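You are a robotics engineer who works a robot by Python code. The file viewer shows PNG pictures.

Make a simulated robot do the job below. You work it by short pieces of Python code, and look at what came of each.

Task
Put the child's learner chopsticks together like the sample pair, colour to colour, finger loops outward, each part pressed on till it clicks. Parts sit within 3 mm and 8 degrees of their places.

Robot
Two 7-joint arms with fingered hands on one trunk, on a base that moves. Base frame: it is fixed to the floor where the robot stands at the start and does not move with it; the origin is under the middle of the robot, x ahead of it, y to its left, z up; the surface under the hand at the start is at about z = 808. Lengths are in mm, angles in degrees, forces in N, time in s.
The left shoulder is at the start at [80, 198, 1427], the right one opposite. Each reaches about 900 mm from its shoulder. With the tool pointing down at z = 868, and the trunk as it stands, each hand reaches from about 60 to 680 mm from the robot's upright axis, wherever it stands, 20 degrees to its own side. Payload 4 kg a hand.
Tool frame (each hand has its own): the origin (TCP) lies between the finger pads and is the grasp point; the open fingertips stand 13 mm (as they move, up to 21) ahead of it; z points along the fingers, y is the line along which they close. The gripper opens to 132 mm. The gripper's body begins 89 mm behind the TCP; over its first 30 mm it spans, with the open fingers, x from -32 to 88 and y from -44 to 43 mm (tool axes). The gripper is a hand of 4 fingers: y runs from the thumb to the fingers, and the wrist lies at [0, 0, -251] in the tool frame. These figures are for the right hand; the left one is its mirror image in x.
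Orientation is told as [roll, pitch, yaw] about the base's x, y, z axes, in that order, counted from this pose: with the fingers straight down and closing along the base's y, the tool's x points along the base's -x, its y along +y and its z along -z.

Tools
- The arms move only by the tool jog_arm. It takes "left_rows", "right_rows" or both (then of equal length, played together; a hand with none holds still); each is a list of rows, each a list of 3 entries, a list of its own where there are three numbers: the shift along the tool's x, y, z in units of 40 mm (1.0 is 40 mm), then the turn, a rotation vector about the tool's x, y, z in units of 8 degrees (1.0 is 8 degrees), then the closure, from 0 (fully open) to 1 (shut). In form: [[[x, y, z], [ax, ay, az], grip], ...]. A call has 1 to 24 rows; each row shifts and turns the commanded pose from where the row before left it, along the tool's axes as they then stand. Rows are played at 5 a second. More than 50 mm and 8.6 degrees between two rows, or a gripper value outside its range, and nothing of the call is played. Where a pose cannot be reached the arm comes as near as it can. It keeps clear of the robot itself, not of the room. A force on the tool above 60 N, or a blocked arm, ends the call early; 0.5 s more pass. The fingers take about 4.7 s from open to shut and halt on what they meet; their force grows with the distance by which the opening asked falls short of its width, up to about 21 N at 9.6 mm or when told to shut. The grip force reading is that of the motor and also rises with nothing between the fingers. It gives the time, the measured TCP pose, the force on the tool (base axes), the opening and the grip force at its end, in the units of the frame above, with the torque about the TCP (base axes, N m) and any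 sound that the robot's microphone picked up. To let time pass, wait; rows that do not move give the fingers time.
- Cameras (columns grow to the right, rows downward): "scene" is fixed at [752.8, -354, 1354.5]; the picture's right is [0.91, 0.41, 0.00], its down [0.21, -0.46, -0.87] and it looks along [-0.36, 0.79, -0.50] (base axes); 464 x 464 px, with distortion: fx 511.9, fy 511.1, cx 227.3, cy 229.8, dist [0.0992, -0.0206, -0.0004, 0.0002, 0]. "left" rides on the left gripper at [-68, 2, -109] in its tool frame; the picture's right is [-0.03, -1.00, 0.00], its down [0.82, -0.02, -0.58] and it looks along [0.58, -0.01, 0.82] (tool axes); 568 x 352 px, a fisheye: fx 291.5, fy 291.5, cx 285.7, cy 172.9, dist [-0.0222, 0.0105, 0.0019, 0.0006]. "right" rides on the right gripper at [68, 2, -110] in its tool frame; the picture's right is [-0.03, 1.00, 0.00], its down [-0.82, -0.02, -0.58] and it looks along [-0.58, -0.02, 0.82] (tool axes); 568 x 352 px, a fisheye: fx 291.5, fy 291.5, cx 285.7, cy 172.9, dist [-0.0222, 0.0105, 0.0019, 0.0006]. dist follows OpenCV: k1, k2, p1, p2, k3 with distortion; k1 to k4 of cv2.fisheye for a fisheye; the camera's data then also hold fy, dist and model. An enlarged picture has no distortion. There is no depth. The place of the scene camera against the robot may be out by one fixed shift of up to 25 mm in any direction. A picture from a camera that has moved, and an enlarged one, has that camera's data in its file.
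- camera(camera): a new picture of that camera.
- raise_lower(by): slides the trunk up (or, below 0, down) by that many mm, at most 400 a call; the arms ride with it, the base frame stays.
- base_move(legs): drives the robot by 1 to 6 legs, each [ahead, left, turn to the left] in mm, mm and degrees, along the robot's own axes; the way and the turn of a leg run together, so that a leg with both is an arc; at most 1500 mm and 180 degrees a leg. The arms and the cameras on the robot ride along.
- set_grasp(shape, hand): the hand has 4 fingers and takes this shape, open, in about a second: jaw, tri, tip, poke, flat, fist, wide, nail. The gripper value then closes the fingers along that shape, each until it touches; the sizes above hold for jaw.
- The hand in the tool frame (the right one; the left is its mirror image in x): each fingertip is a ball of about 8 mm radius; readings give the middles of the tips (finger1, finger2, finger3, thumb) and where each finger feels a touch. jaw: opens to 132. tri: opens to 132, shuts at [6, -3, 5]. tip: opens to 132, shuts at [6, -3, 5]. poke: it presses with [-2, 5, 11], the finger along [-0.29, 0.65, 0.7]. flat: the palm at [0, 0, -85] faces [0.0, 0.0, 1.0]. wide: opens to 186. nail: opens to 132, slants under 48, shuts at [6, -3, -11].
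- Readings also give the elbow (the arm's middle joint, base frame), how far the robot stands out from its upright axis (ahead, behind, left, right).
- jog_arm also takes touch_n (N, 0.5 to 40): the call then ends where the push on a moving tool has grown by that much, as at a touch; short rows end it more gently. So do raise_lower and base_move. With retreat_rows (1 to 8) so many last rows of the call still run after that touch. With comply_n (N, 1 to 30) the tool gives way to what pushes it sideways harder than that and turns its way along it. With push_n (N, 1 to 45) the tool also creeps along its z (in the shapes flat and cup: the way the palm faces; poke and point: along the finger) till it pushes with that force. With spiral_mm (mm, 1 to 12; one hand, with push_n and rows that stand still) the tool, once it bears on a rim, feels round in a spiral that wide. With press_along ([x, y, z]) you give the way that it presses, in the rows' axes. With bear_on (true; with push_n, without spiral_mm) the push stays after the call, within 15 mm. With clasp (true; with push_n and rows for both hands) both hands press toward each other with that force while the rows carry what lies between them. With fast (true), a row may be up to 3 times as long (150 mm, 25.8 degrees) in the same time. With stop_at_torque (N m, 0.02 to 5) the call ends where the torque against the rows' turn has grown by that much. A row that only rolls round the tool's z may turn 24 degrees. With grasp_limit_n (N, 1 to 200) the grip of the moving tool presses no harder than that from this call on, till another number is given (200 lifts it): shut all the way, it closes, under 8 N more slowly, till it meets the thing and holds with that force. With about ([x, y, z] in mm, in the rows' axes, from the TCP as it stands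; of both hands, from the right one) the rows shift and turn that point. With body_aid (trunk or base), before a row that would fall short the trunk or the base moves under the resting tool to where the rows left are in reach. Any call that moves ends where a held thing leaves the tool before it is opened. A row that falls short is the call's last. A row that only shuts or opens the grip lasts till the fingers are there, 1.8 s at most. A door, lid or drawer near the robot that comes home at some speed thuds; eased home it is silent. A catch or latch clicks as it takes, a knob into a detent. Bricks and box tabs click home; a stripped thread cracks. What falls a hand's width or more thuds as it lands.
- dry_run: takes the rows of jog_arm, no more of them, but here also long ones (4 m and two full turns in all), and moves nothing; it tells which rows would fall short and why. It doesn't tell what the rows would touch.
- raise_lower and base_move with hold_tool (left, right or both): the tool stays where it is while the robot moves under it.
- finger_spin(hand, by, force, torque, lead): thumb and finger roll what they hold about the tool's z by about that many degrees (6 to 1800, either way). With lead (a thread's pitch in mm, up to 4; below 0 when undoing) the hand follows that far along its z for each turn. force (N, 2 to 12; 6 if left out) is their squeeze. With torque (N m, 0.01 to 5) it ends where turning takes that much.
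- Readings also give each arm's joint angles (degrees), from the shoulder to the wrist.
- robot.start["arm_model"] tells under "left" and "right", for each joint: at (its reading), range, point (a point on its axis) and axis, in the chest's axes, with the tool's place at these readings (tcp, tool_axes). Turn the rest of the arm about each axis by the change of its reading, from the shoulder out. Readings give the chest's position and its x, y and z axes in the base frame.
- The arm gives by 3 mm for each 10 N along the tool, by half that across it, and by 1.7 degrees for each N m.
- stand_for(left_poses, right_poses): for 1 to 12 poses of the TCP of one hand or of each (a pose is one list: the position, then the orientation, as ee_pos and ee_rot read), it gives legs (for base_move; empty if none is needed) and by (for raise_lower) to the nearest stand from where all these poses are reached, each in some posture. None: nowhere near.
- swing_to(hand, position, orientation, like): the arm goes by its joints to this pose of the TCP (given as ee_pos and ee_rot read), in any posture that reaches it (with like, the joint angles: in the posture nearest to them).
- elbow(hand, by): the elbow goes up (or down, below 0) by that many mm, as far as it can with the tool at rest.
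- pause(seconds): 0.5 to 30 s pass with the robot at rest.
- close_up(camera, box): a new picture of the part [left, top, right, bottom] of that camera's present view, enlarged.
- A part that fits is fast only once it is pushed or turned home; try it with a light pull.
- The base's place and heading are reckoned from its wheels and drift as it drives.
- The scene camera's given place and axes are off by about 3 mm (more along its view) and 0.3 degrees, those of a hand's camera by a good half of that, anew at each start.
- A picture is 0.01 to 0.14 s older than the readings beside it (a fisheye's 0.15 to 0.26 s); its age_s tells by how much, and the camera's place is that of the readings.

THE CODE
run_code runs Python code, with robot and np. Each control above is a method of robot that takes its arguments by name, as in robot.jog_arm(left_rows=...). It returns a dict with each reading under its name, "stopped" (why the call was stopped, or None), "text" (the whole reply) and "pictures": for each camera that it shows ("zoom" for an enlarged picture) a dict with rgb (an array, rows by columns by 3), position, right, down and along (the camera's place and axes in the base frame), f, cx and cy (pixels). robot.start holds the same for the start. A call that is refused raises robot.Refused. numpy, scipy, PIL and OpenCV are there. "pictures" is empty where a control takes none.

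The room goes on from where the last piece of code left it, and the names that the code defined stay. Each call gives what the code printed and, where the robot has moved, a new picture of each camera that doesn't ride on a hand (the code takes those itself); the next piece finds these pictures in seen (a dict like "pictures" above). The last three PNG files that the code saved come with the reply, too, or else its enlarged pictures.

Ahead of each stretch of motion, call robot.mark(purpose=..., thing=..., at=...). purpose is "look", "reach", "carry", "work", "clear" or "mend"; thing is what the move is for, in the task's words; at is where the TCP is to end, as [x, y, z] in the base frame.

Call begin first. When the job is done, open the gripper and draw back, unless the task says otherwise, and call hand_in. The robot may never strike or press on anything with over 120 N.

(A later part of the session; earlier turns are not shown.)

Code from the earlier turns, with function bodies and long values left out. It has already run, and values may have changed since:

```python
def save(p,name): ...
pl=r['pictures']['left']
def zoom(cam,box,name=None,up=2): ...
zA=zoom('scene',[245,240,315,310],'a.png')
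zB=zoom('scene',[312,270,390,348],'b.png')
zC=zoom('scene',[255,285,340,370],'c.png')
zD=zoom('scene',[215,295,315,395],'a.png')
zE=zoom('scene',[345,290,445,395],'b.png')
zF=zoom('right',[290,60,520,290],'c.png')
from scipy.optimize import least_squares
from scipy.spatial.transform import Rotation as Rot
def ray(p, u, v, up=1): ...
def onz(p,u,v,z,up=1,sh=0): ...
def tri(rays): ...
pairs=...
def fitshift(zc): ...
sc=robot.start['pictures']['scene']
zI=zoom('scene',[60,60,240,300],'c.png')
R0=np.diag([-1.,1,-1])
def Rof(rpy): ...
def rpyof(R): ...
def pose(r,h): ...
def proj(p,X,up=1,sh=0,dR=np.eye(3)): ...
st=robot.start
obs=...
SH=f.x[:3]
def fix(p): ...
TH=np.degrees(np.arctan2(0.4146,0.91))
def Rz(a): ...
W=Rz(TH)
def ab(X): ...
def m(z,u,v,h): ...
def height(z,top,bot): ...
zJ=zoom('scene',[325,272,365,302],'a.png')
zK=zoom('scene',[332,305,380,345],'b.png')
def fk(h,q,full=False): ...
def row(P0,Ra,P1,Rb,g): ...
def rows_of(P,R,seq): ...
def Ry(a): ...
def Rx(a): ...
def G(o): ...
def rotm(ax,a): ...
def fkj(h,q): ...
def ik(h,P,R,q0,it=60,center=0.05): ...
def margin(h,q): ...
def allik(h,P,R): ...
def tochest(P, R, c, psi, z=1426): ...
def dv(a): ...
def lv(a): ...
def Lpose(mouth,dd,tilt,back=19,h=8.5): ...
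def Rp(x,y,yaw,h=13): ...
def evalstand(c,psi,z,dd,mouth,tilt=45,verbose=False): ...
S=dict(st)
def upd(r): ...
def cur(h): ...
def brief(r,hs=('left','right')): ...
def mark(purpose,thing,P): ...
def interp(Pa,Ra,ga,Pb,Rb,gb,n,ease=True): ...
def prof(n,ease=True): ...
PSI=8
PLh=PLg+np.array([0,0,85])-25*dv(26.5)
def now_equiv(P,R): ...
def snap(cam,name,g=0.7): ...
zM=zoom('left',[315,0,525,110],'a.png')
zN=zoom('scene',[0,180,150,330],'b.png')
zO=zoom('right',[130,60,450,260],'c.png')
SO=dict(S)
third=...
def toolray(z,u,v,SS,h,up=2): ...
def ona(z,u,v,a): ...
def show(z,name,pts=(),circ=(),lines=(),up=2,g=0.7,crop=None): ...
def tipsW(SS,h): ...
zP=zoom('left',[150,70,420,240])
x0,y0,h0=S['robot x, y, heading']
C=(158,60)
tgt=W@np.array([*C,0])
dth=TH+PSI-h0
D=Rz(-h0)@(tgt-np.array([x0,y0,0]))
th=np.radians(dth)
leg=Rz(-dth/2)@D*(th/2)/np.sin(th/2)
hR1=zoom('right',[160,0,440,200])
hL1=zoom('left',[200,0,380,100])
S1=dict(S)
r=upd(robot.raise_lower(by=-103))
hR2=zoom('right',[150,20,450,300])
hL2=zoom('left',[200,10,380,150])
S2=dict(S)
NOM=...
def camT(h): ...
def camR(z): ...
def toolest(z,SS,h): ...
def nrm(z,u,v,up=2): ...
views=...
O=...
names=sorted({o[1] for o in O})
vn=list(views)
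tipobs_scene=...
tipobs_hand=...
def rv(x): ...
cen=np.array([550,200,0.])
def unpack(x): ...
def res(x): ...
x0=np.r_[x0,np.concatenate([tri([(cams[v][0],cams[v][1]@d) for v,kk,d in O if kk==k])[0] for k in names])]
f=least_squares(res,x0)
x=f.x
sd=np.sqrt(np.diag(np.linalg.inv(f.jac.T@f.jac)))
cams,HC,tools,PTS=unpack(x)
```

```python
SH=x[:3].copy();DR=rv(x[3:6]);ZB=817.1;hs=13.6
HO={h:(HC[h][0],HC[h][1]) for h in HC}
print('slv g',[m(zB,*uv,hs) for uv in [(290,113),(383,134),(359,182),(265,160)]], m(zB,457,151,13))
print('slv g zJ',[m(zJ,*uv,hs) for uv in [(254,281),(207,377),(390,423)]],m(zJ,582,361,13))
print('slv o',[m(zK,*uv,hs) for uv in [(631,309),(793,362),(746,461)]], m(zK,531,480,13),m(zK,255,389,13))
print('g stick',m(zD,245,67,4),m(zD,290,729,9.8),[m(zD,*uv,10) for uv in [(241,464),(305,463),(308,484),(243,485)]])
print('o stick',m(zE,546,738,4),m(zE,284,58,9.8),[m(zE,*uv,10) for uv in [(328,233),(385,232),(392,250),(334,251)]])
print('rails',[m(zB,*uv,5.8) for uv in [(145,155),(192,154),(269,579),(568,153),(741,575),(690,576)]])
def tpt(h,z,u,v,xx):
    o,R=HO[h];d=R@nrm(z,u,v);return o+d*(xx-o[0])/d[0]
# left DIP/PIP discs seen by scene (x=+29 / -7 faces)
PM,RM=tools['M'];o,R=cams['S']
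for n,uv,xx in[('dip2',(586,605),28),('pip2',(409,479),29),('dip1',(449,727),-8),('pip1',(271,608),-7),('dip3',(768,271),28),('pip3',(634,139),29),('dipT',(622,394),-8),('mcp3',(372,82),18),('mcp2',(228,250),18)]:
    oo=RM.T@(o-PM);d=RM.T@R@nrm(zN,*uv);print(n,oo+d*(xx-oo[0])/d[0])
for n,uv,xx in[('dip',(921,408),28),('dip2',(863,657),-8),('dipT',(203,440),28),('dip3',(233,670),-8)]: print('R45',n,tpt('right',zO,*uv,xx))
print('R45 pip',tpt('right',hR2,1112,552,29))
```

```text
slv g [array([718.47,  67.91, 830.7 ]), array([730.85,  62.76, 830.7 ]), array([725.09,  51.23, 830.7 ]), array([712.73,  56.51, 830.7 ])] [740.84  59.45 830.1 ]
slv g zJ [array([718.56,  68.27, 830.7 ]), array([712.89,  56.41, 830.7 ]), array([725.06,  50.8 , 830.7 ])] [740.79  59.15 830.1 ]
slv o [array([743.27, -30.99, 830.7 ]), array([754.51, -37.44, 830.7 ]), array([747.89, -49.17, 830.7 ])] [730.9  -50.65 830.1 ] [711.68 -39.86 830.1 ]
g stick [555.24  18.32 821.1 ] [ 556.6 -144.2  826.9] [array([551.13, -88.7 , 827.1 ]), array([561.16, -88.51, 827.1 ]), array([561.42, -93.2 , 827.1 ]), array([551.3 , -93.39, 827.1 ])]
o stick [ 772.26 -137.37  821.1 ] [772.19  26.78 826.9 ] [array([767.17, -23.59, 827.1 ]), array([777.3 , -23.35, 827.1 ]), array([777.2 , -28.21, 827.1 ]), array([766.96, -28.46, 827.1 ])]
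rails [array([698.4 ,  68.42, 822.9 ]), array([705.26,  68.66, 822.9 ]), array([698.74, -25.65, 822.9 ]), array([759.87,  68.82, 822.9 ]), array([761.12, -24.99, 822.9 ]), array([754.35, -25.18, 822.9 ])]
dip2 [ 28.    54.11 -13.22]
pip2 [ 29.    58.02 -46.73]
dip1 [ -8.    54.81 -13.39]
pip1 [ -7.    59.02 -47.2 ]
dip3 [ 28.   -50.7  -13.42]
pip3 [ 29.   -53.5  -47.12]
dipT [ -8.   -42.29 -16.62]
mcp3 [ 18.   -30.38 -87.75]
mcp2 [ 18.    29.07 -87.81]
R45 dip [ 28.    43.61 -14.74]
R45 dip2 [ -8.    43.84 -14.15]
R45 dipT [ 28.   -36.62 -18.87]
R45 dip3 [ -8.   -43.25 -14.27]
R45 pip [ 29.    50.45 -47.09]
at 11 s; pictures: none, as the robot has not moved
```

```python
def finger(op):
    return [np.array([30,-88.]),np.array([np.interp(op,[0,7,24,45,65,132],[37,39,44.5,50.5,56,66]),np.interp(op,[0,45,65,132],[-40,-45,-47,-52])]),np.array([np.interp(op,[0,45,65,132],[24,43.5,52.5,74]),np.interp(op,[0,45,65,132],[-12,-14,-14,-18])]),np.array([8+op/2,5.])]
def handsph(h,P,R,ops):  # ops: opening at x=+18, x=-18
    out=[]
    for xx,op in zip((18,-18),ops):
        J=finger(op)
        for sgn in(1,-1):
            for i,(r0,r1) in enumerate(((11,10),(10,9),(9,8))):
                for t in np.linspace(0,1,7):
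                    p=J[i]*(1-t)+J[i+1]*t;out.append([xx,sgn*p[0],p[1],r0+(r1-r0)*t])
            for j,rr in((1,11),(2,9.5)):
                for dx in(-3,3): out.append([xx+dx,sgn*J[j][0],J[j][1],rr])
    for xx in(-18,18):
        for yy in(-27,0,27):
            for zz in(-108,-130): out.append([xx,yy,zz,18])
    s=1 if h=='right' else -1
    out+=[[s*76,2,-122,19],[s*50,2,-122,8],[-s*38,0,-108,12],[-s*38,0,-128,12]]+[[0,0,zz,44] for zz in(-165,-185)]+[[0,0,-230,60],[0,0,-260,65]]
    A=np.array(out,float);A[:,:3]=A[:,:3]@R.T+P;return A
def clear(A,B): return (np.linalg.norm(A[:,None,:3]-B[None,:,:3],axis=2)-A[:,None,3]-B[None,:,3]).min()
for tilt,back in((45,21),(45,24),(50,22),(50,24),(60,22)):
  for up in(34,):
    A=handsph('left',*Lpose((0,0),0,tilt,back),(up,43));low=(A[:,2]-A[:,3]-ZB)[-8]
    res_=[]
    for yaw,px,tl_ in[(-90,18,t) for t in(10,20,30,40)]+[(90,18,t) for t in(20,30,40)]:
        R=Rz(yaw)@R0@Ry(-tl_);P=np.array([48,-32,ZB+9])-R@np.array([px,0,5.])
        assert (R@np.array([-36,0,0]))[2]>0
        res_.append(clear(A,handsph('right',P,R,(23,14))))
    R=Rz(180)@R0
    print(tilt,back,up,'cam low',low.round(),np.array(res_).round(),'stick',[clear(A,handsph('right',np.array([s_,-15,ZB+15]),R,(7,7))).round() for s_ in(36,45,58)])
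```

```text
45 21 34 cam low 38.0 [-10. -11.  -8.  -4.  -7.  -3.   1.] stick [np.float64(-1.0), np.float64(7.0), np.float64(18.0)]
45 24 34 cam low 38.0 [-8. -8. -6. -3. -5. -1.  3.] stick [np.float64(2.0), np.float64(9.0), np.float64(21.0)]
50 22 34 cam low 27.0 [-8. -8. -5. -2. -4.  0.  2.] stick [np.float64(2.0), np.float64(10.0), np.float64(22.0)]
50 24 34 cam low 27.0 [-6. -6. -4. -0. -2.  2.  4.] stick [np.float64(3.0), np.float64(12.0), np.float64(23.0)]
60 22 34 cam low 3.0 [-5. -4. -1.  2.  3.  6.  5.] stick [np.float64(6.0), np.float64(13.0), np.float64(25.0)]
at 11 s; pictures: none, as the robot has not moved
```

```python
def Lpose2(mouth,dd,tilt,back,flip,h=8.5):
    R=Rz(dd)@Ry(-tilt)@Rz(flip)@R0
    return np.array([mouth[0],mouth[1],ZB+h])-back*dv(dd)-R@np.array([-18 if flip else 18,0,5.]),R
opts=[(-90,t,ph) for t in(0,12,25) for ph in(0,12)]+[(90,t,ph) for t in(20,30) for ph in(0,12)]
print(opts)
for tilt,back,flip in((48,23,180),(52,23,180),(48,34,180),(60,22,0),(70,22,0),(75,22,0)):
  for up in(34,0):
    A=handsph('left',*Lpose2((0,0),0,tilt,back,flip),(up,43) if flip else (43,up))
    res_=[]
    for yaw,tl_,ph in opts:
        R=Rz(yaw+ph)@R0@Ry(-tl_);P=np.array([48,-32,ZB+9])-R@np.array([18,0,5.])
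        res_.append(clear(A,handsph('right',P,R,(23,14))))
    print(tilt,back,flip,up,np.array(res_).round())
C=tuple(ab(np.array([120.7,113.2,0]))[:2]);PSI=8;ZC=1329;print(C)
for tilt in(60,70):
  for mo,dd in(((635.6,126.3),26.3),((592,135),-5),((600,135),5)):
    print(tilt,dd,allik('left',*tochest(*Lpose2(mo,dd,tilt,22,0),C,PSI,ZC)))
```

```text
[(-90, 0, 0), (-90, 0, 12), (-90, 12, 0), (-90, 12, 12), (-90, 25, 0), (-90, 25, 12), (90, 20, 0), (90, 20, 12), (90, 30, 0), (90, 30, 12)]
48 23 180 34 [ -6.  -4.  -8.  -6.  -7. -11.  -4.  -1.   0.  -2.]
48 23 180 0 [-4.  1. -5. -7. -7. -9. -1. -6.  1. -1.]
52 23 180 34 [-5. -2. -7. -5. -5. -9. -1.  0.  2. -1.]
52 23 180 0 [-2.  2. -3. -4. -5. -8.  1. -4.  2. -1.]
48 34 180 34 [ 4.  6.  2.  3.  3. -1.  6.  8.  9.  8.]
48 34 180 0 [ 6.  9.  5.  3.  2. -0.  9.  5. 11.  8.]
60 22 0 34 [-3.  2. -5. -3. -3. -8.  3.  1.  6.  2.]
60 22 0 0 [ 2.  6. -1. -0. -5. -6.  2. -1.  4.  1.]
70 22 0 34 [ 1.  5. -0. -1.  1. -5.  8.  4.  9.  5.]
70 22 0 0 [ 8. 12.  2.  6. -3. -3.  6.  4.  9.  6.]
75 22 0 34 [ 3.  6.  2.  0.  3. -3. 10.  6. 11.  8.]
75 22 0 0 [10. 15.  4.  8. -1. -1.  9.  7. 11.  9.]
(np.float64(156.7702561551929), np.float64(52.969961157576954))
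60 26.3 [[-55, -19, 32, 75, 94, 89, -33], [-55, -35, 72, 39, -40, -82, -152]]
60 -5 [[-42, -31, 8, 111, 126, 46, -51], [-42, -28, 2, 114, -30, -46, 152]]
60 5 [[-50, -27, 10, 106, 111, 63, -41], [-50, -22, 1, 111, -34, -63, 172]]
70 26.3 [[-59, -17, 28, 70, 82, 90, -23], [-59, -30, 64, 37, -49, -86, -140]]
70 -5 [[-46, -34, 10, 103, 101, 38, -21], [-46, -60, 63, 65, -79, -36, -160]]
70 5 [[-55, -30, 14, 97, 93, 60, -21], [-55, -48, 51, 71, -62, -57, -160]]
at 11 s; pictures: none, as the robot has not moved
```

```python
PF,RF=tools['F'];o,R=cams['S']
for uv,yy in[((172,281),-12),((218,350),-12),((240,335),-12),((262,333),10),((200,262),-12),((214,238),2),((247,346),2)]:
    oo=RF.T@(o-PF);d=RF.T@R@nrm(zI,*uv);p=oo+d*(yy-oo[1])/d[1]
    print(p,[round(8.5+(5-p[2])*np.cos(np.radians(t))-(p[0]-18)*np.sin(np.radians(t)),1) for t in(45,52,55)])
HG=[ab(PTS['hinge_'+k]) for k in('g1','g2','o1','o2','g3','g4','o3','o4')]
M0=np.mean(HG[:4],0);dd0=M0-np.mean(HG[4:],0);D0=np.degrees(np.arctan2(dd0[1],dd0[0]));print(M0,D0,np.linalg.norm(dd0),np.linalg.norm(HG[2]-HG[1]))
MA=np.array([597,134,0.]);DA=0
def dry(L=None,Rr=None):
    kw={}
    if L: kw['left_rows']=rows_of(*cur('left'),L)
    if Rr: kw['right_rows']=rows_of(*cur('right'),Rr)
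    t=robot.dry_run(**kw)['text'];return '\n'.join(l for l in t.split('\n') if 'fingertips at' not in l)
TILT=53;BACK=23.5
La=(*Lpose(MA,DA,TILT,BACK),G(34));Lg=(*Lpose(M0,D0,TILT,BACK),G(60))
print(dry([Lg,La]))
def RA(s,lat,yaw,h=15,g=0.95): return (*Rp(*(MA+s*dv(DA)+lat*lv(DA))[:2],yaw+DA,h),g)
seq=[(*cur('right'),.7),(*Rp(556,-70,-89.5),.95),(*Rp(620,-20,-15,70),.95),(*Rp(660,40,80,70),.95),RA(90,-15,180,40),RA(80,-15,180),RA(58,-15,180),RA(45,-15,180),RA(165,-50,100),RA(80,-50,100),RA(65,-50,100),RA(51,-50,100),RA(175,50,93,40),RA(80,50,93),RA(60,50,93)]
print(dry([Lg]+[La]*(len(seq)-1),seq))
```

```text
[  83.44  -12.   -130.51] [np.float64(58.0), np.float64(40.4), np.float64(32.6)]
[  70.22  -12.   -111.74] [np.float64(54.1), np.float64(39.2), np.float64(32.7)]
[  61.46  -12.   -117.77] [np.float64(64.6), np.float64(49.8), np.float64(43.3)]
[  71.64   10.   -109.08] [np.float64(51.2), np.float64(36.5), np.float64(30.0)]
[  72.25  -12.   -137.83] [np.float64(71.1), np.float64(53.7), np.float64(46.0)]
[  78.01    2.   -139.82] [np.float64(68.5), np.float64(50.4), np.float64(42.4)]
[  71.21    2.   -107.86] [np.float64(50.7), np.float64(36.0), np.float64(29.6)]
[635.61 126.33 830.72] 26.184416216351604 27.866007195584746 43.32729688862585
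every row is in reach
every row is in reach
at 11 s; pictures: scene
```

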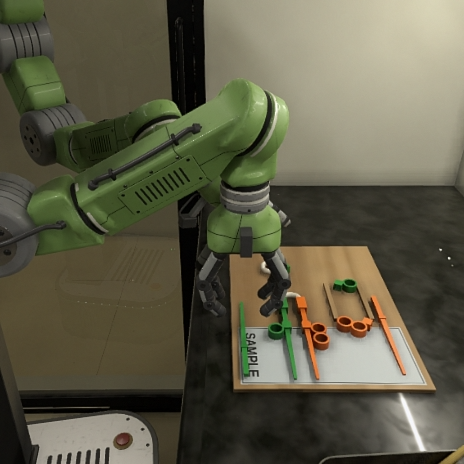

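```python
EST={'left':[ab(tools['L2'][0]),W.T@tools['L2'][1],G(66)],'right':[ab(tools['R2'][0]),W.T@tools['R2'][1],G(45)]}
def path(h,P,R,g,n,ease=True,start=None):
    a=start or EST[h]
    return interp(a[0],a[1],a[2],np.array(P,float),a[1] if R is None else R,a[2] if g is None else g,n,ease)
def go(L=None,Rr=None,check=True,quiet=False,**kw):
    n=max(len(L or []),len(Rr or []));rows={}
    for h,s in(('left',L),('right',Rr)):
        if s: rows[h+'_rows']=rows_of(EST[h][0],EST[h][1],list(s)+[s[-1]]*(n-len(s)))
    if check:
        t=robot.dry_run(**rows)['text']
        if not t.startswith('every row'): print('NOT MOVED',t); raise RuntimeError('dry run')
    r=upd(robot.jog_arm(**rows,**kw))
    for h,s in(('left',L),('right',Rr)):
        if s:
            if r['stopped'] or 'push_n' in kw or 'comply_n' in kw: EST[h]=[*cur(h),s[-1][2]]
            else: EST[h]=list(s[-1])
    if not quiet:
        brief(r)
        for h in('left','right'): print(' meas-est',h,cur(h)[0]-EST[h][0],Rot.from_matrix(cur(h)[1]@EST[h][1].T).as_rotvec(degrees=True))
    return r
def hz(h,box):
    """enlarged hand picture with calibrated pose, in ab frame"""
    z=zoom(h,box);P,R=toolest(z,S,h);P=W.T@P;R=W.T@R
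    q=dict(z);q['tool']=(P,R);q['h']=h;q['tips']=[P+R@np.array(t) for t in S[h+'_fingertips']];q['est']=(EST[h][0].copy(),EST[h][1].copy())
    q['position']=P+R@HO[h][0];Rc=R@HO[h][1];q['right'],q['down'],q['along']=Rc.T
    return q
def sz(box):
    q=fix(zoom('scene',box))
    for k in('position','right','down','along'): q[k]=W.T@q[k]
    return q
def sbox(X,half=40):
    q=fix(sc);d=W@np.array(X)-q['position'];xx=d@q['right']/(d@q['along']);yy=d@q['down']/(d@q['along']);r2=xx*xx+yy*yy;k=1+0.0992*r2-0.0206*r2*r2
    u=227.3+511.9*xx*k;v=229.8+511.1*yy*k
    return [int(max(0,u-half)),int(max(0,v-half)),int(min(463,u+half)),int(min(463,v+half))]
def hbox(h,X,half=80):
    P,R=EST[h][:2];d=HO[h][1].T@(R.T@(np.array(X)-P)-HO[h][0]);th=np.arctan2(np.hypot(d[0],d[1]),d[2]);k=291.5*th/np.hypot(d[0],d[1])
    u=285.7+k*d[0];v=172.9+k*d[1]
    return [int(max(0,u-half)),int(max(0,v-half)),int(min(567,u+half)),int(min(351,v+half))]
def boxl(c,R,sx,sy,sz_):
    V=lambda a,b,d:c+R@np.array([a*sx/2,b*sy/2,d*sz_/2])
    return [[V(-1,-1,d),V(1,-1,d),V(1,1,d),V(-1,1,d),V(-1,-1,d)] for d in(-1,1)]+[[V(a,b,-1),V(a,b,1)] for a in(-1,1) for b in(-1,1)]
def hingel(M,R): return sum([boxl(M+R@np.array([-14,s*14.85,0]),R,28,13.7,13.7) for s in(-1,1)],[])
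def stickl(c,R): return boxl(c,R,4.7,10.1,10.1)+boxl(c+R@np.array([-27.7,0,0]),R,50.7,7,7)+boxl(c+R@np.array([109.5,0,0]),R,0.1,3.8,3.8)
TILT=60;BACK=23
PLg,RLg=Lpose(M0,D0,TILT,BACK,h=8)
CG=np.array([556.25,-90.95,ZB+5.05]);DG=90.5
PRg,RRg=Rp(*(CG+7*dv(DG))[:2],DG+180,13)
mark('reach','hinge and green chopstick',PLg)
go(path('left',PLg+[0,0,20],RLg,G(58),8),path('right',PRg+[0,0,18],RRg,G(19),8))
a=hz('left',[170,60,400,250]);b=hz('right',[160,60,400,300]);c_=sz(sbox(M0,45))
M0c=np.array([*M0[:2],ZB+6.85])
show(a,'a.png',lines=hingel(M0c,Rz(D0)),circ=[(t,8) for t in a['tips']])
show(b,'b.png',lines=stickl(CG,Rz(DG)@Ry(1.65)),circ=[(t,8) for t in b['tips']])
show(c_,'c.png',lines=hingel(M0c,Rz(D0)),circ=[(t,8) for t in a['tips']])
print(a['tool'][0]-EST['left'][0],b['tool'][0]-EST['right'][0])
```

```text
t 13.2 stopped None
left P [618.71 118.   861.  ] rpy [  -0.     60.1  -153.99] F [ 0.46 -0.21  0.1 ] T [ 0.   -0.02 -0.03] open 59.1 gf 0.0 
  tips [[-18.6, 36.7, 4.9], [18.2, 38.4, 5.9], [17.7, -37.6, 5.4], [-18.1, -36.8, 4.5]] q [-55.9, -16.9, 26.6, 83.3, 93.7, 93.0, 141.4]
right P [555.02 -84.74 848.4 ] rpy [  0.    -0.2  -89.19] F [ 0.08  0.18 -0.4 ] T [0.01 0.03 0.01] open 17.7 gf 0.1 
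  tips [[17.4, 15.3, 5.2], [-17.9, 15.6, 5.3], [-18.2, -14.8, 3.9], [18.0, -16.4, 5.3]] q [-1.3, -27.7, 41.6, 97.0, 122.9, 143.9, 131.5]
  left joints allow a turn about the tool's z of : [340.0, -30.0]
  right joints allow a turn about the tool's z of : [50.0, -320.0]
 meas-est left [-0.45 -0.24 -2.19] [ 0.04 -0.09 -0.18]
 meas-est right [-1.17 -0.79  0.3 ] [-0.2  -0.    0.31]
[-0.84 -0.49 -2.47] [-0.84 -0.06 -0.58]
at 13 s; pictures: scene, a.png, b.png, c.png
```

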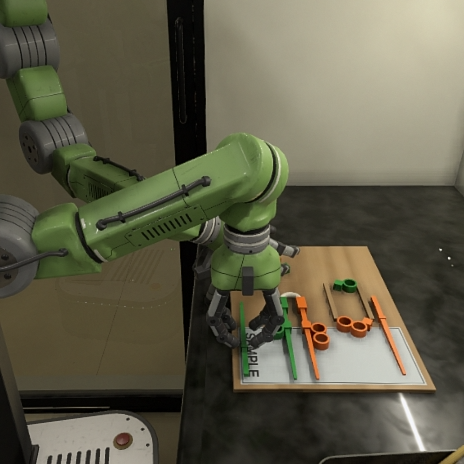

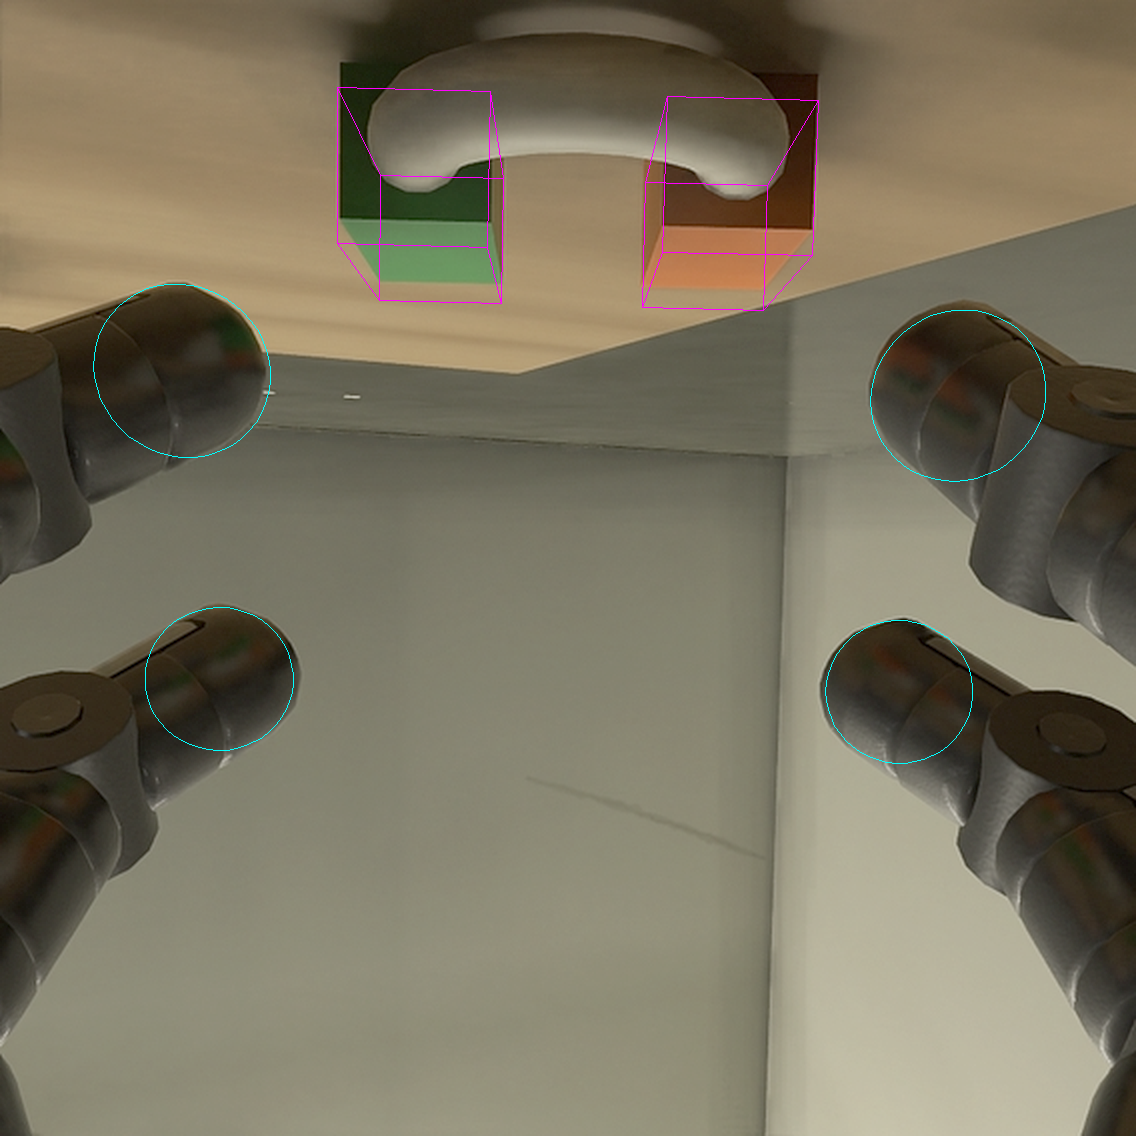

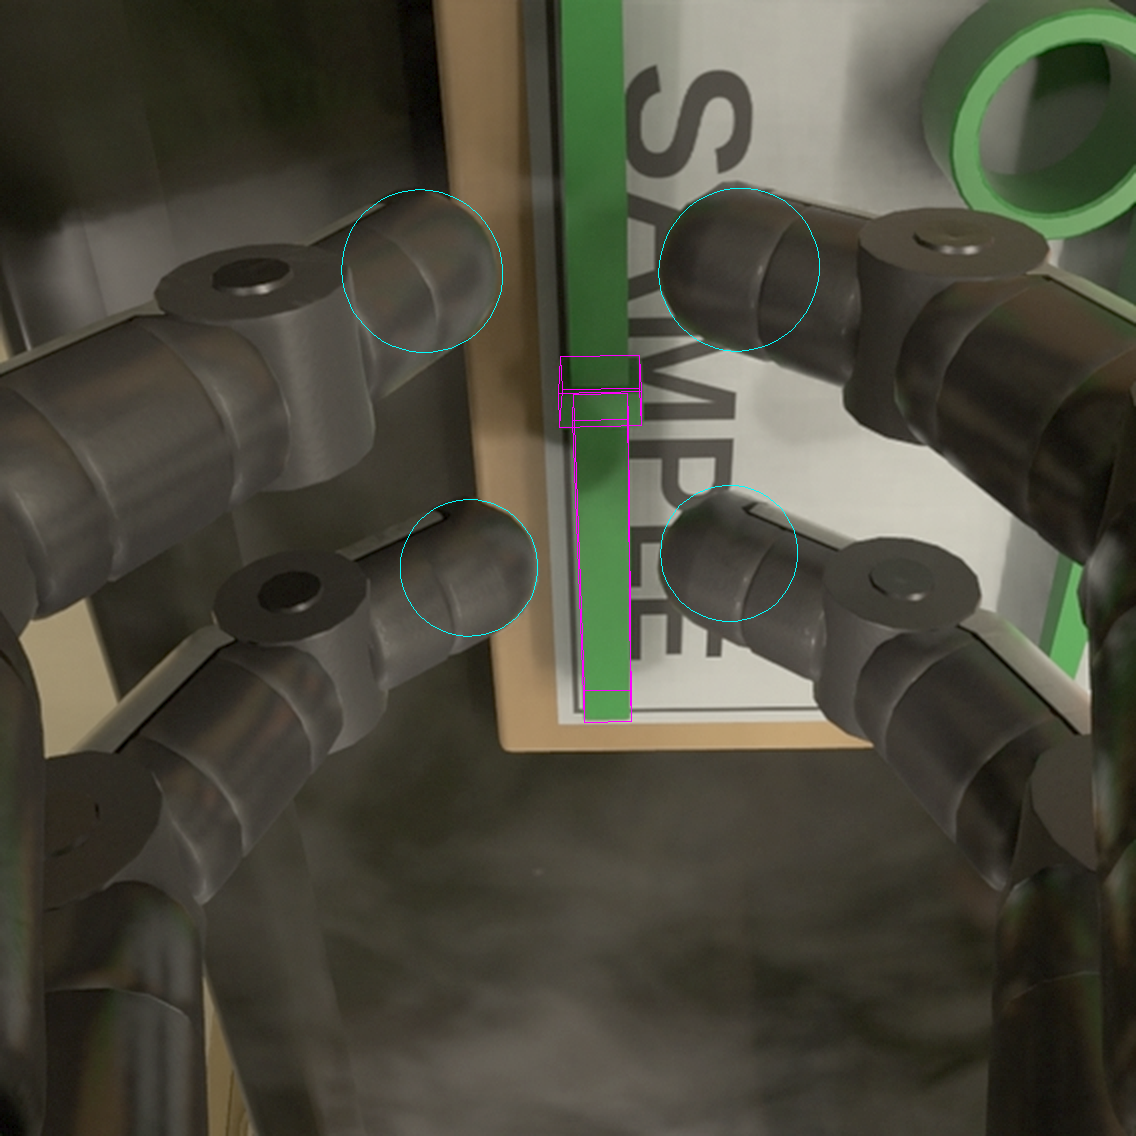

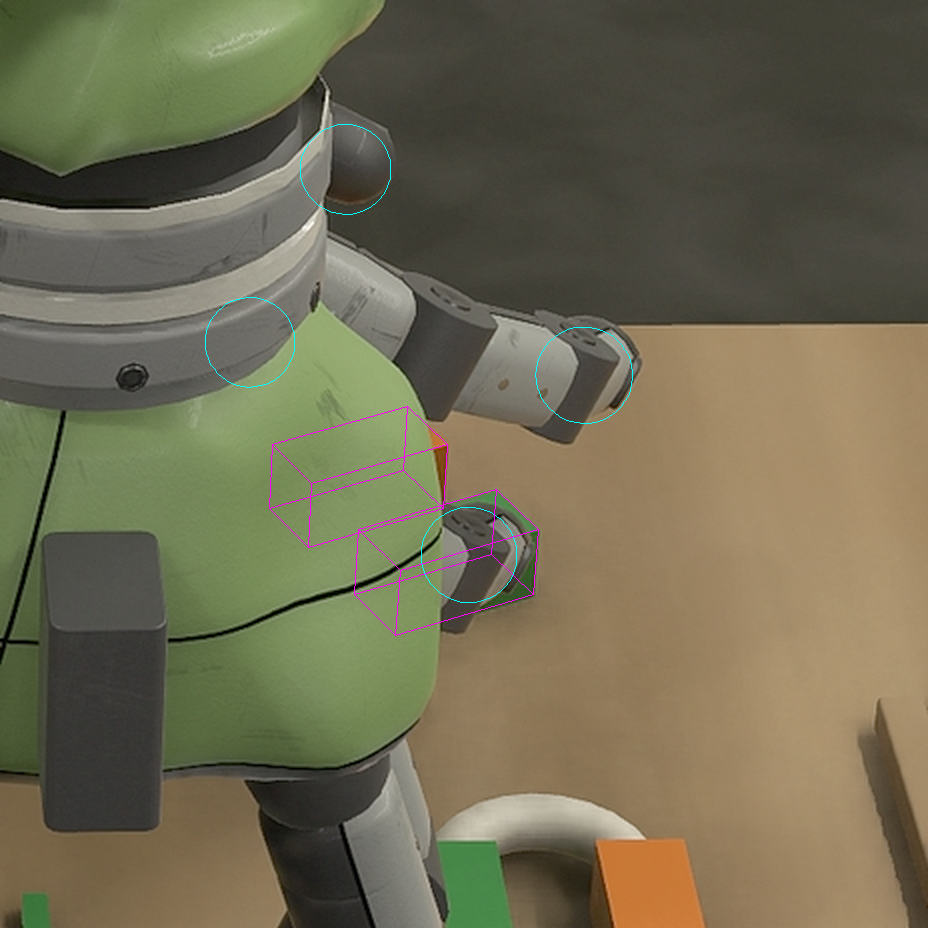

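```python
def setpose(q,P,R):
    h=q['h'];q=dict(q);P0,R0_=q['tool'];q['tips']=[P+R@R0_.T@(t-P0) for t in q['tips']];q['tool']=(P,R);q['position']=P+R@HO[h][0];q['right'],q['down'],q['along']=(R@HO[h][1]).T;return q
_hz=hz
def hz(h,box):
    q=_hz(h,box);return setpose(q,*q['est'])
def fitobj(obs,c,R,sig=(5,5,5,3,3,3)):
    def res(x):
        out=[]
        for z,p,uv in obs:
            o,d=ray(z,*uv,2);out+=list(np.cross(c+x[:3]+R@rv(x[3:])@np.array(p,float)-o,d)/0.15)
        return np.r_[out,x/np.array(sig)]
    f=least_squares(res,np.zeros(6));print('fit d',f.x,'rms',np.sqrt(np.mean(f.fun**2))*0.15)
    return c+f.x[:3],R@rv(f.x[3:])
a=setpose(a,*a['est'])
w1,w2,hh=21.7,8.0,6.85
ob=[(a,(-28,-w1,hh),(340,218)),(a,(-28,-w2,hh),(491,222)),(a,(-28,w2,hh),(664,225)),(a,(-28,w1,hh),(812,229)),(a,(-28,-w1,-hh),(340,62)),(a,(-28,w1,-hh),(818,74)),(a,(0,-w1,hh),(381,282)),(a,(0,-w2,hh),(503,285)),(a,(0,w2,hh),(645,289)),(a,(0,w1,hh),(767,292))]
Mf,Rf=fitobj(ob,M0c,Rz(D0),sig=(1,1,2,.3,.3,.5))
dl=Mf-M0c
go(path('left',PLg+dl+[0,0,0.9],RLg,None,5),path('right',PRg+[0.6,0,3],RRg,None,5))
a=hz('left',[170,60,400,250]);b=hz('right',[160,60,400,300])
show(a,'a.png',lines=hingel(Mf,Rz(D0)),circ=[(t,8) for t in a['tips']])
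show(b,'b.png',lines=stickl(CG,Rz(DG)@Ry(1.65)),circ=[(t,8) for t in b['tips']])
```

```text
fit d [ 0.97  0.8   0.31 -0.02 -0.41  0.28] rms 0.08362412035944679
t 14.6 stopped None
left P [621.07 118.13 844.1 ] rpy [   0.     60.1  -153.89] F [-0.34 -0.5  -0.1 ] T [-0.01  0.02  0.  ] open 59.0 gf 0.0 
  tips [[-18.6, 36.7, 4.9], [18.2, 38.4, 5.9], [17.7, -37.6, 5.4], [-18.1, -36.8, 4.5]] q [-55.5, -15.5, 24.5, 81.0, 94.2, 90.4, 145.0]
right P [555.86 -84.57 833.7 ] rpy [  0.    -0.2  -89.19] F [-0.07 -0.41  0.9 ] T [-0.01  0.03  0.  ] open 19.1 gf 0.0 
  tips [[18.3, 17.7, 4.9], [-17.5, 18.0, 4.9], [-17.8, -16.9, 5.1], [18.4, -17.4, 4.7]] q [-1.3, -26.1, 37.9, 97.2, 125.9, 140.0, 134.5]
  left_touch : [[-22.7, 37.4, 13.6], None, None, None]
  left joints allow a turn about the tool's z of : [340.0, -30.0]
  right joints allow a turn about the tool's z of : [40.0, -320.0]
 meas-est left [ 0.94 -0.9  -0.3 ] [ 0.04 -0.09 -0.08]
 meas-est right [-0.93 -0.62  0.6 ] [-0.2  -0.    0.31]
at 15 s; pictures: scene, a.png, b.png
```

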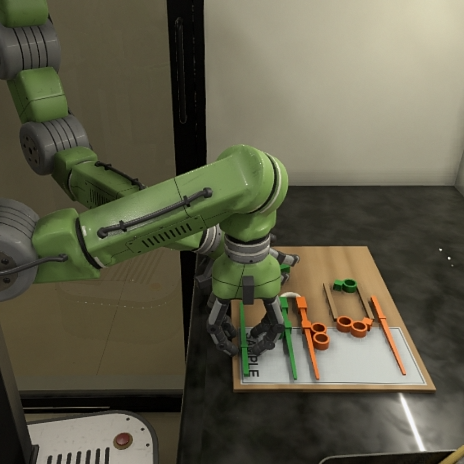

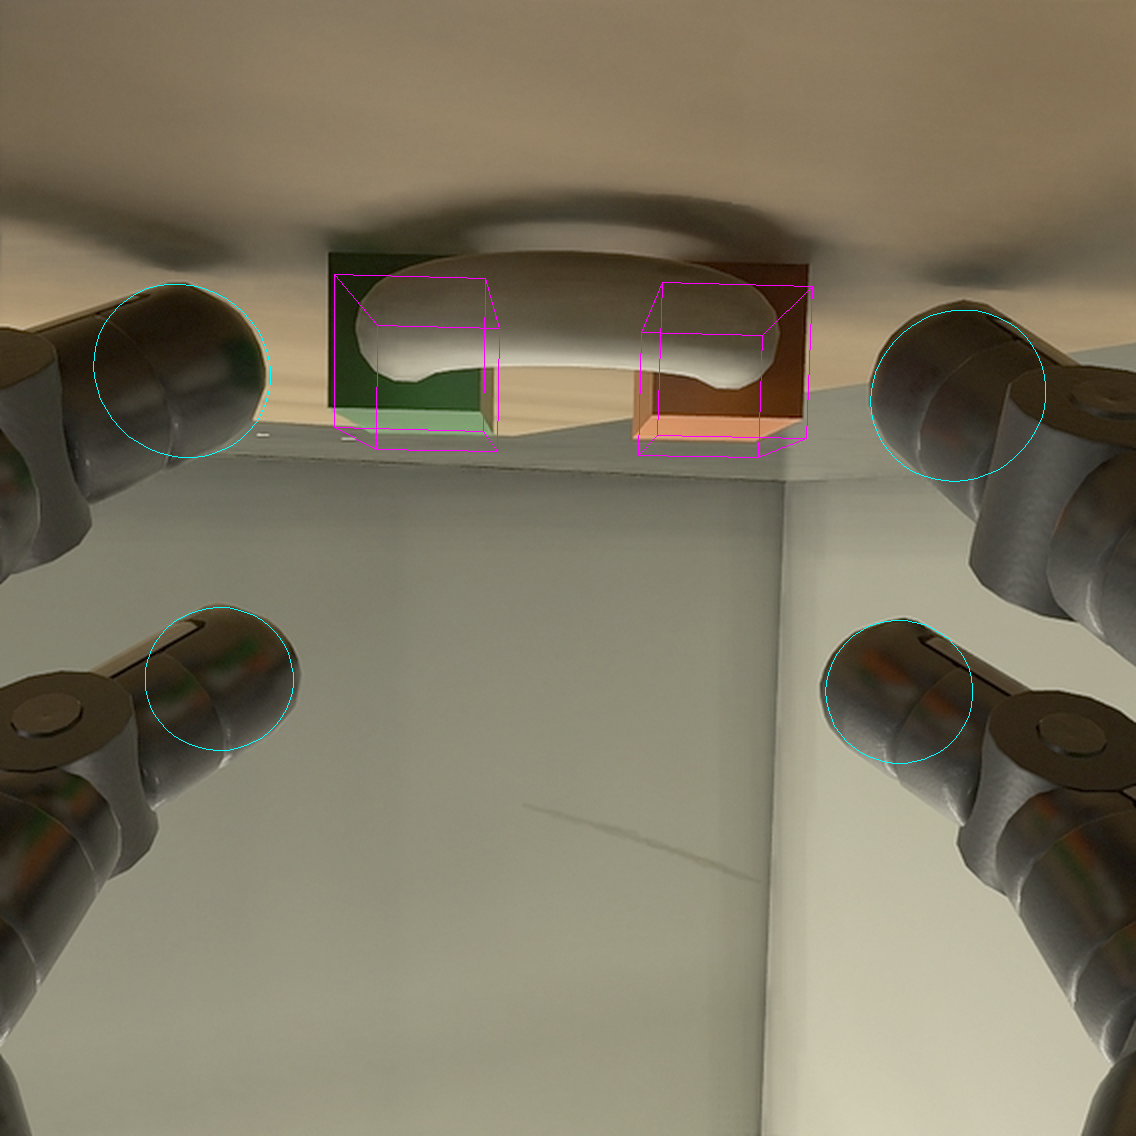

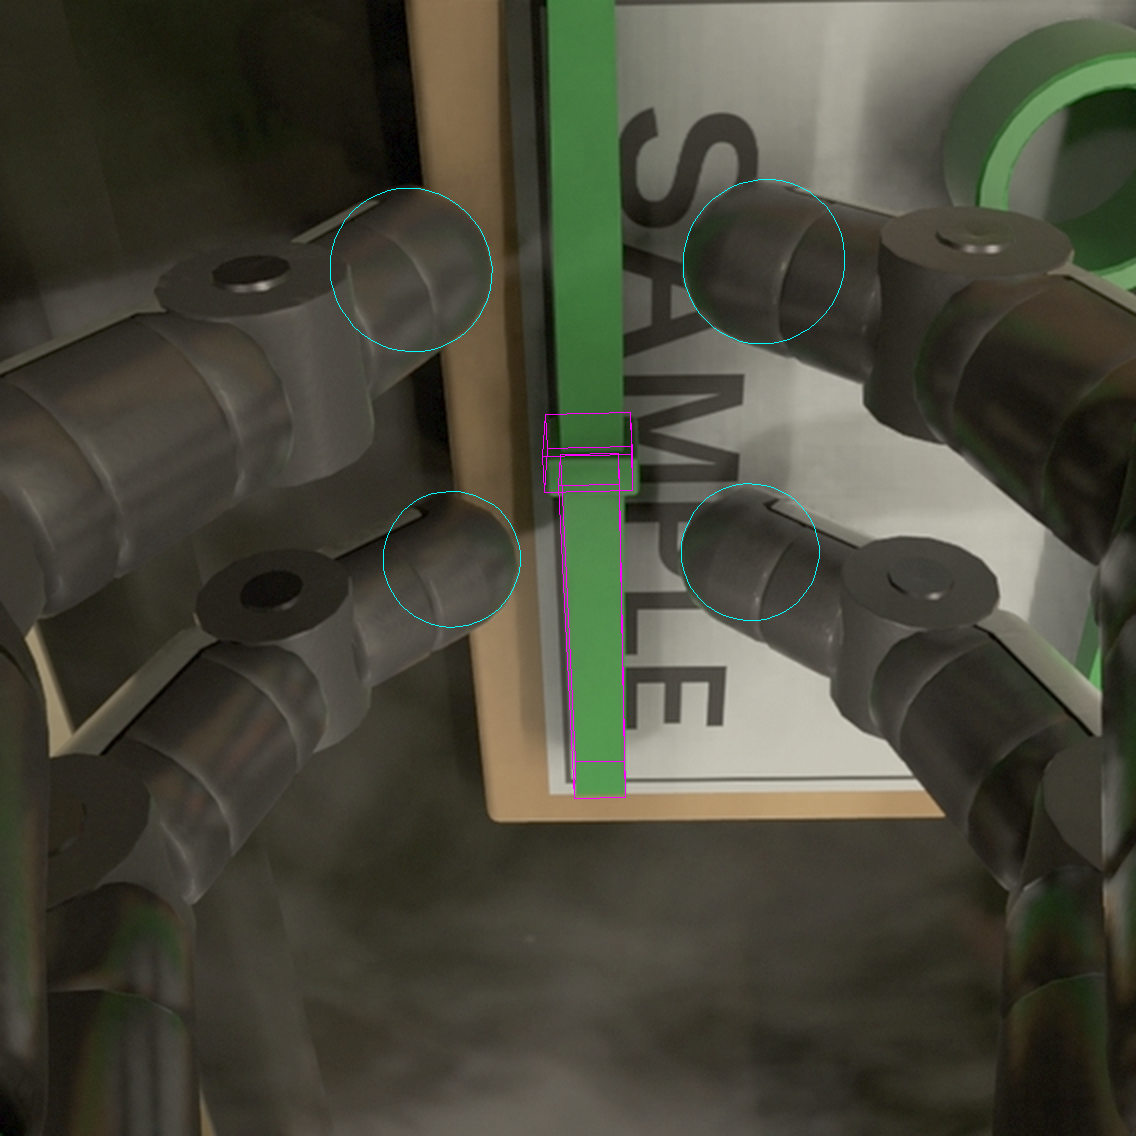

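```python
P1=EST['left'][0]+np.array([0,0,-2.1])-0.4*lv(D0)
mark('reach','hinge of the chopsticks',P1)
go([(P1,RLg,G(50)),(P1,RLg,G(40)),(P1,RLg,G(20)),(P1,RLg,1.0),(P1,RLg,1.0)])
a=hz('left',[170,60,400,250])
show(a,'a.png',lines=hingel(Mf,Rz(D0)),circ=[(t,8) for t in a['tips']])
c_=sz(sbox(M0,45));show(c_,'c.png',lines=hingel(M0c,Rz(D0)),circ=[(t,8) for t in a['tips']])
```

```text
t 15.9 stopped None
left P [620.19 116.67 842.4 ] rpy [   0.2    60.1  -153.59] F [-0.12 -0.27  3.3 ] T [-0.05 -0.03  0.02] open 35.2 gf 21.1 
  tips [[-18.3, 26.3, 3.9], [17.9, 6.2, -2.5], [18.5, -6.3, -2.4], [-17.6, -26.9, 3.7]] q [-55.5, -15.5, 24.4, 80.9, 94.2, 90.3, 145.3]
right P [555.28 -84.64 833.8 ] rpy [  0.1   -0.2  -89.19] F [-0.38 -0.6   0.3 ] T [-0.01  0.03  0.04] open 19.1 gf 0.0 
  tips [[18.3, 17.7, 4.9], [-17.5, 18.0, 4.9], [-17.8, -16.9, 5.1], [18.4, -17.4, 4.7]] q [-1.3, -26.2, 37.9, 97.2, 125.9, 140.0, 134.5]
  left_mean force : [-0.49, 0.12, 2.74]
  left_touch : [[-19.3, 22.2, 5.3], None, None, [-18.0, -23.1, 5.6]]
  right_mean force : [-0.02, -0.19, 0.04]
  left joints allow a turn about the tool's z of : [340.0, -30.0]
 meas-est left [-0.12 -2.01  0.1 ] [-0.05 -0.13  0.05]
 meas-est right [-1.51 -0.69  0.7 ] [-0.2  -0.1   0.31]
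at 16 s; pictures: scene, a.png, c.png
```

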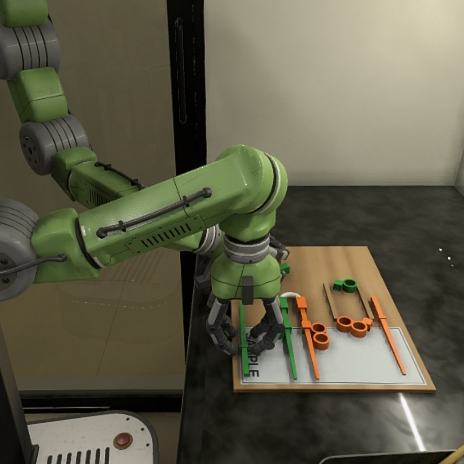

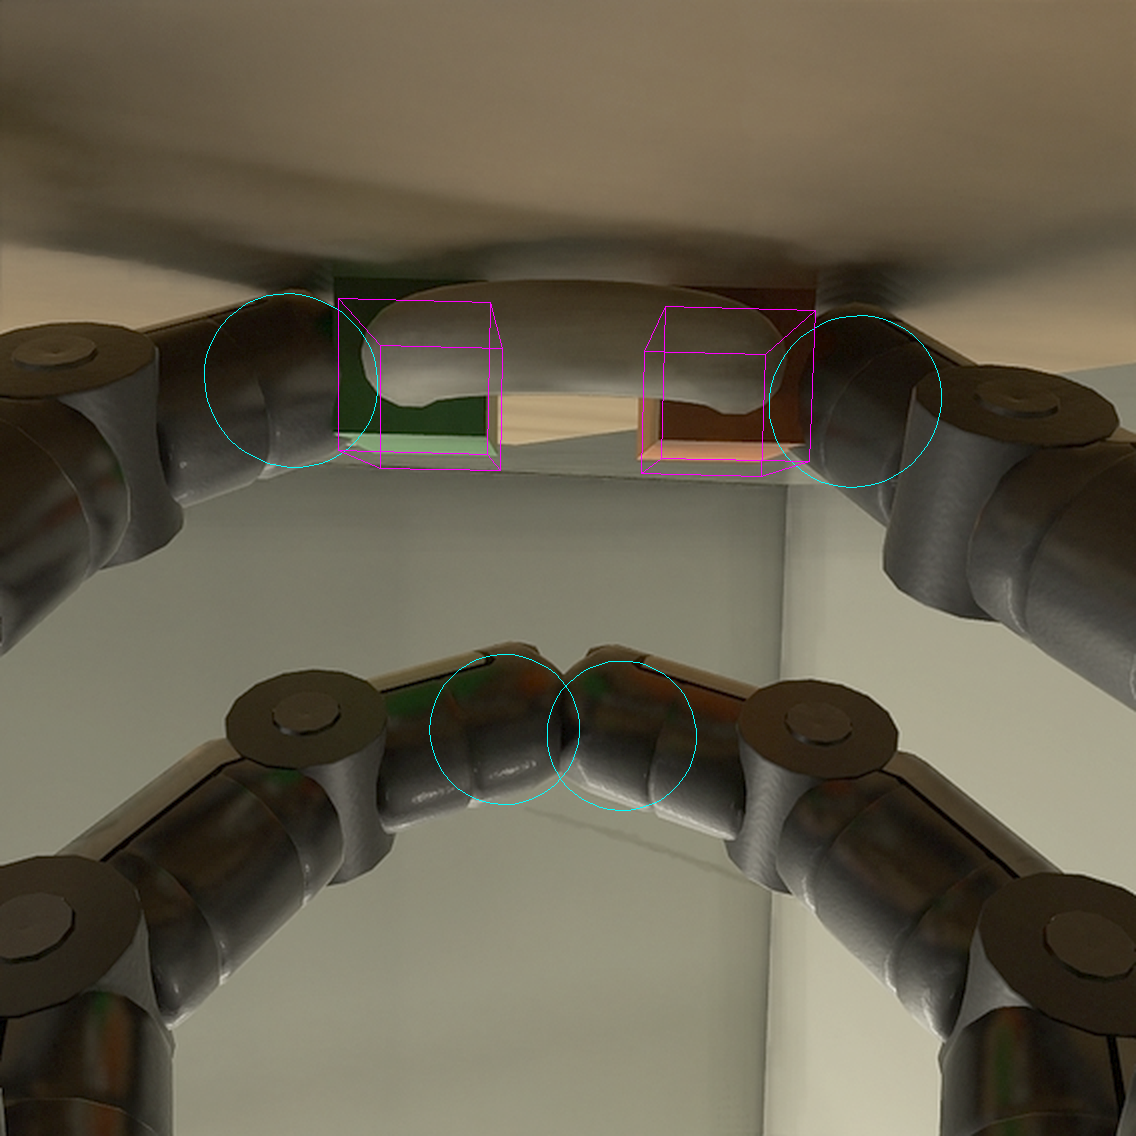

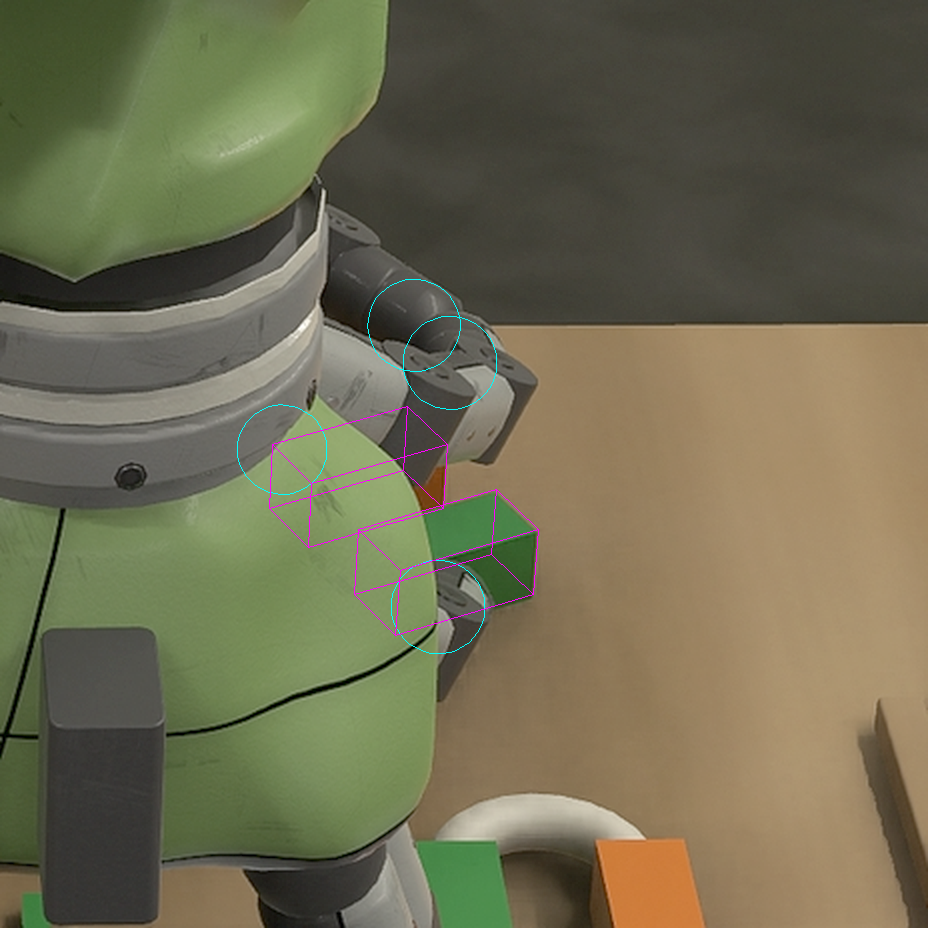

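```python
P1=EST['right'][0]+np.array([0.2,0,-2.0])
mark('reach','green chopstick',P1)
PRpre=P1.copy()
r=go(Rr=[(P1,RRg,G(19))]*4+[(P1,RRg,1.0)]*3,push_n=2.5,grasp_limit_n=14)
b=hz('right',[160,60,400,300]);c_=sz(sbox(CG,45))
show(b,'b.png',lines=stickl(CG,Rz(DG)@Ry(1.65)),circ=[(t,8) for t in b['tips']])
show(c_,'c.png',lines=stickl(CG,Rz(DG)@Ry(1.65)),circ=[(t,8) for t in b['tips']])
```

```text
t 18.9 stopped None
left P [619.96 116.66 842.5 ] rpy [   0.2    60.1  -153.49] F [-1.24 -0.31  2.2 ] T [-0.03  0.01  0.01] open 34.7 gf 20.6 
  tips [[-18.3, 26.3, 3.9], [17.9, 6.2, -2.5], [18.5, -6.3, -2.4], [-17.6, -26.9, 3.7]] q [-55.5, -15.4, 24.4, 80.9, 94.2, 90.3, 145.3]
right P [555.48 -83.96 830.5 ] rpy [  0.1   -0.2  -89.19] F [0.  0.  2.8] T [ 0.04  0.01 -0.03] open 8.6 gf 14.4 
  tips [[18.6, 5.3, 2.6], [-17.9, 7.9, 4.9], [-17.4, -9.2, 4.5], [17.9, -11.6, 4.4]] q [-1.3, -25.8, 37.1, 97.3, 126.6, 139.1, 135.2]
  left_mean force : [-0.19, 0.16, 2.74]
  left_touch : [[-19.6, 22.7, 4.5], None, None, [-18.2, -23.3, 4.4]]
  right_mean force : [-0.32, -0.03, 2.55]
  right_touch : [[17.8, -0.2, 5.9], [-18.9, 2.3, 5.0], [-17.9, -4.7, 5.6], [19.3, -7.3, 5.9]]
  right joints allow a turn about the tool's z of : [40.0, -320.0]
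 meas-est left [-0.34 -2.01  0.2 ] [-0.05 -0.13  0.15]
 meas-est right [0. 0. 0.] [0. 0. 0.]
at 19 s; pictures: scene, b.png, c.png
```

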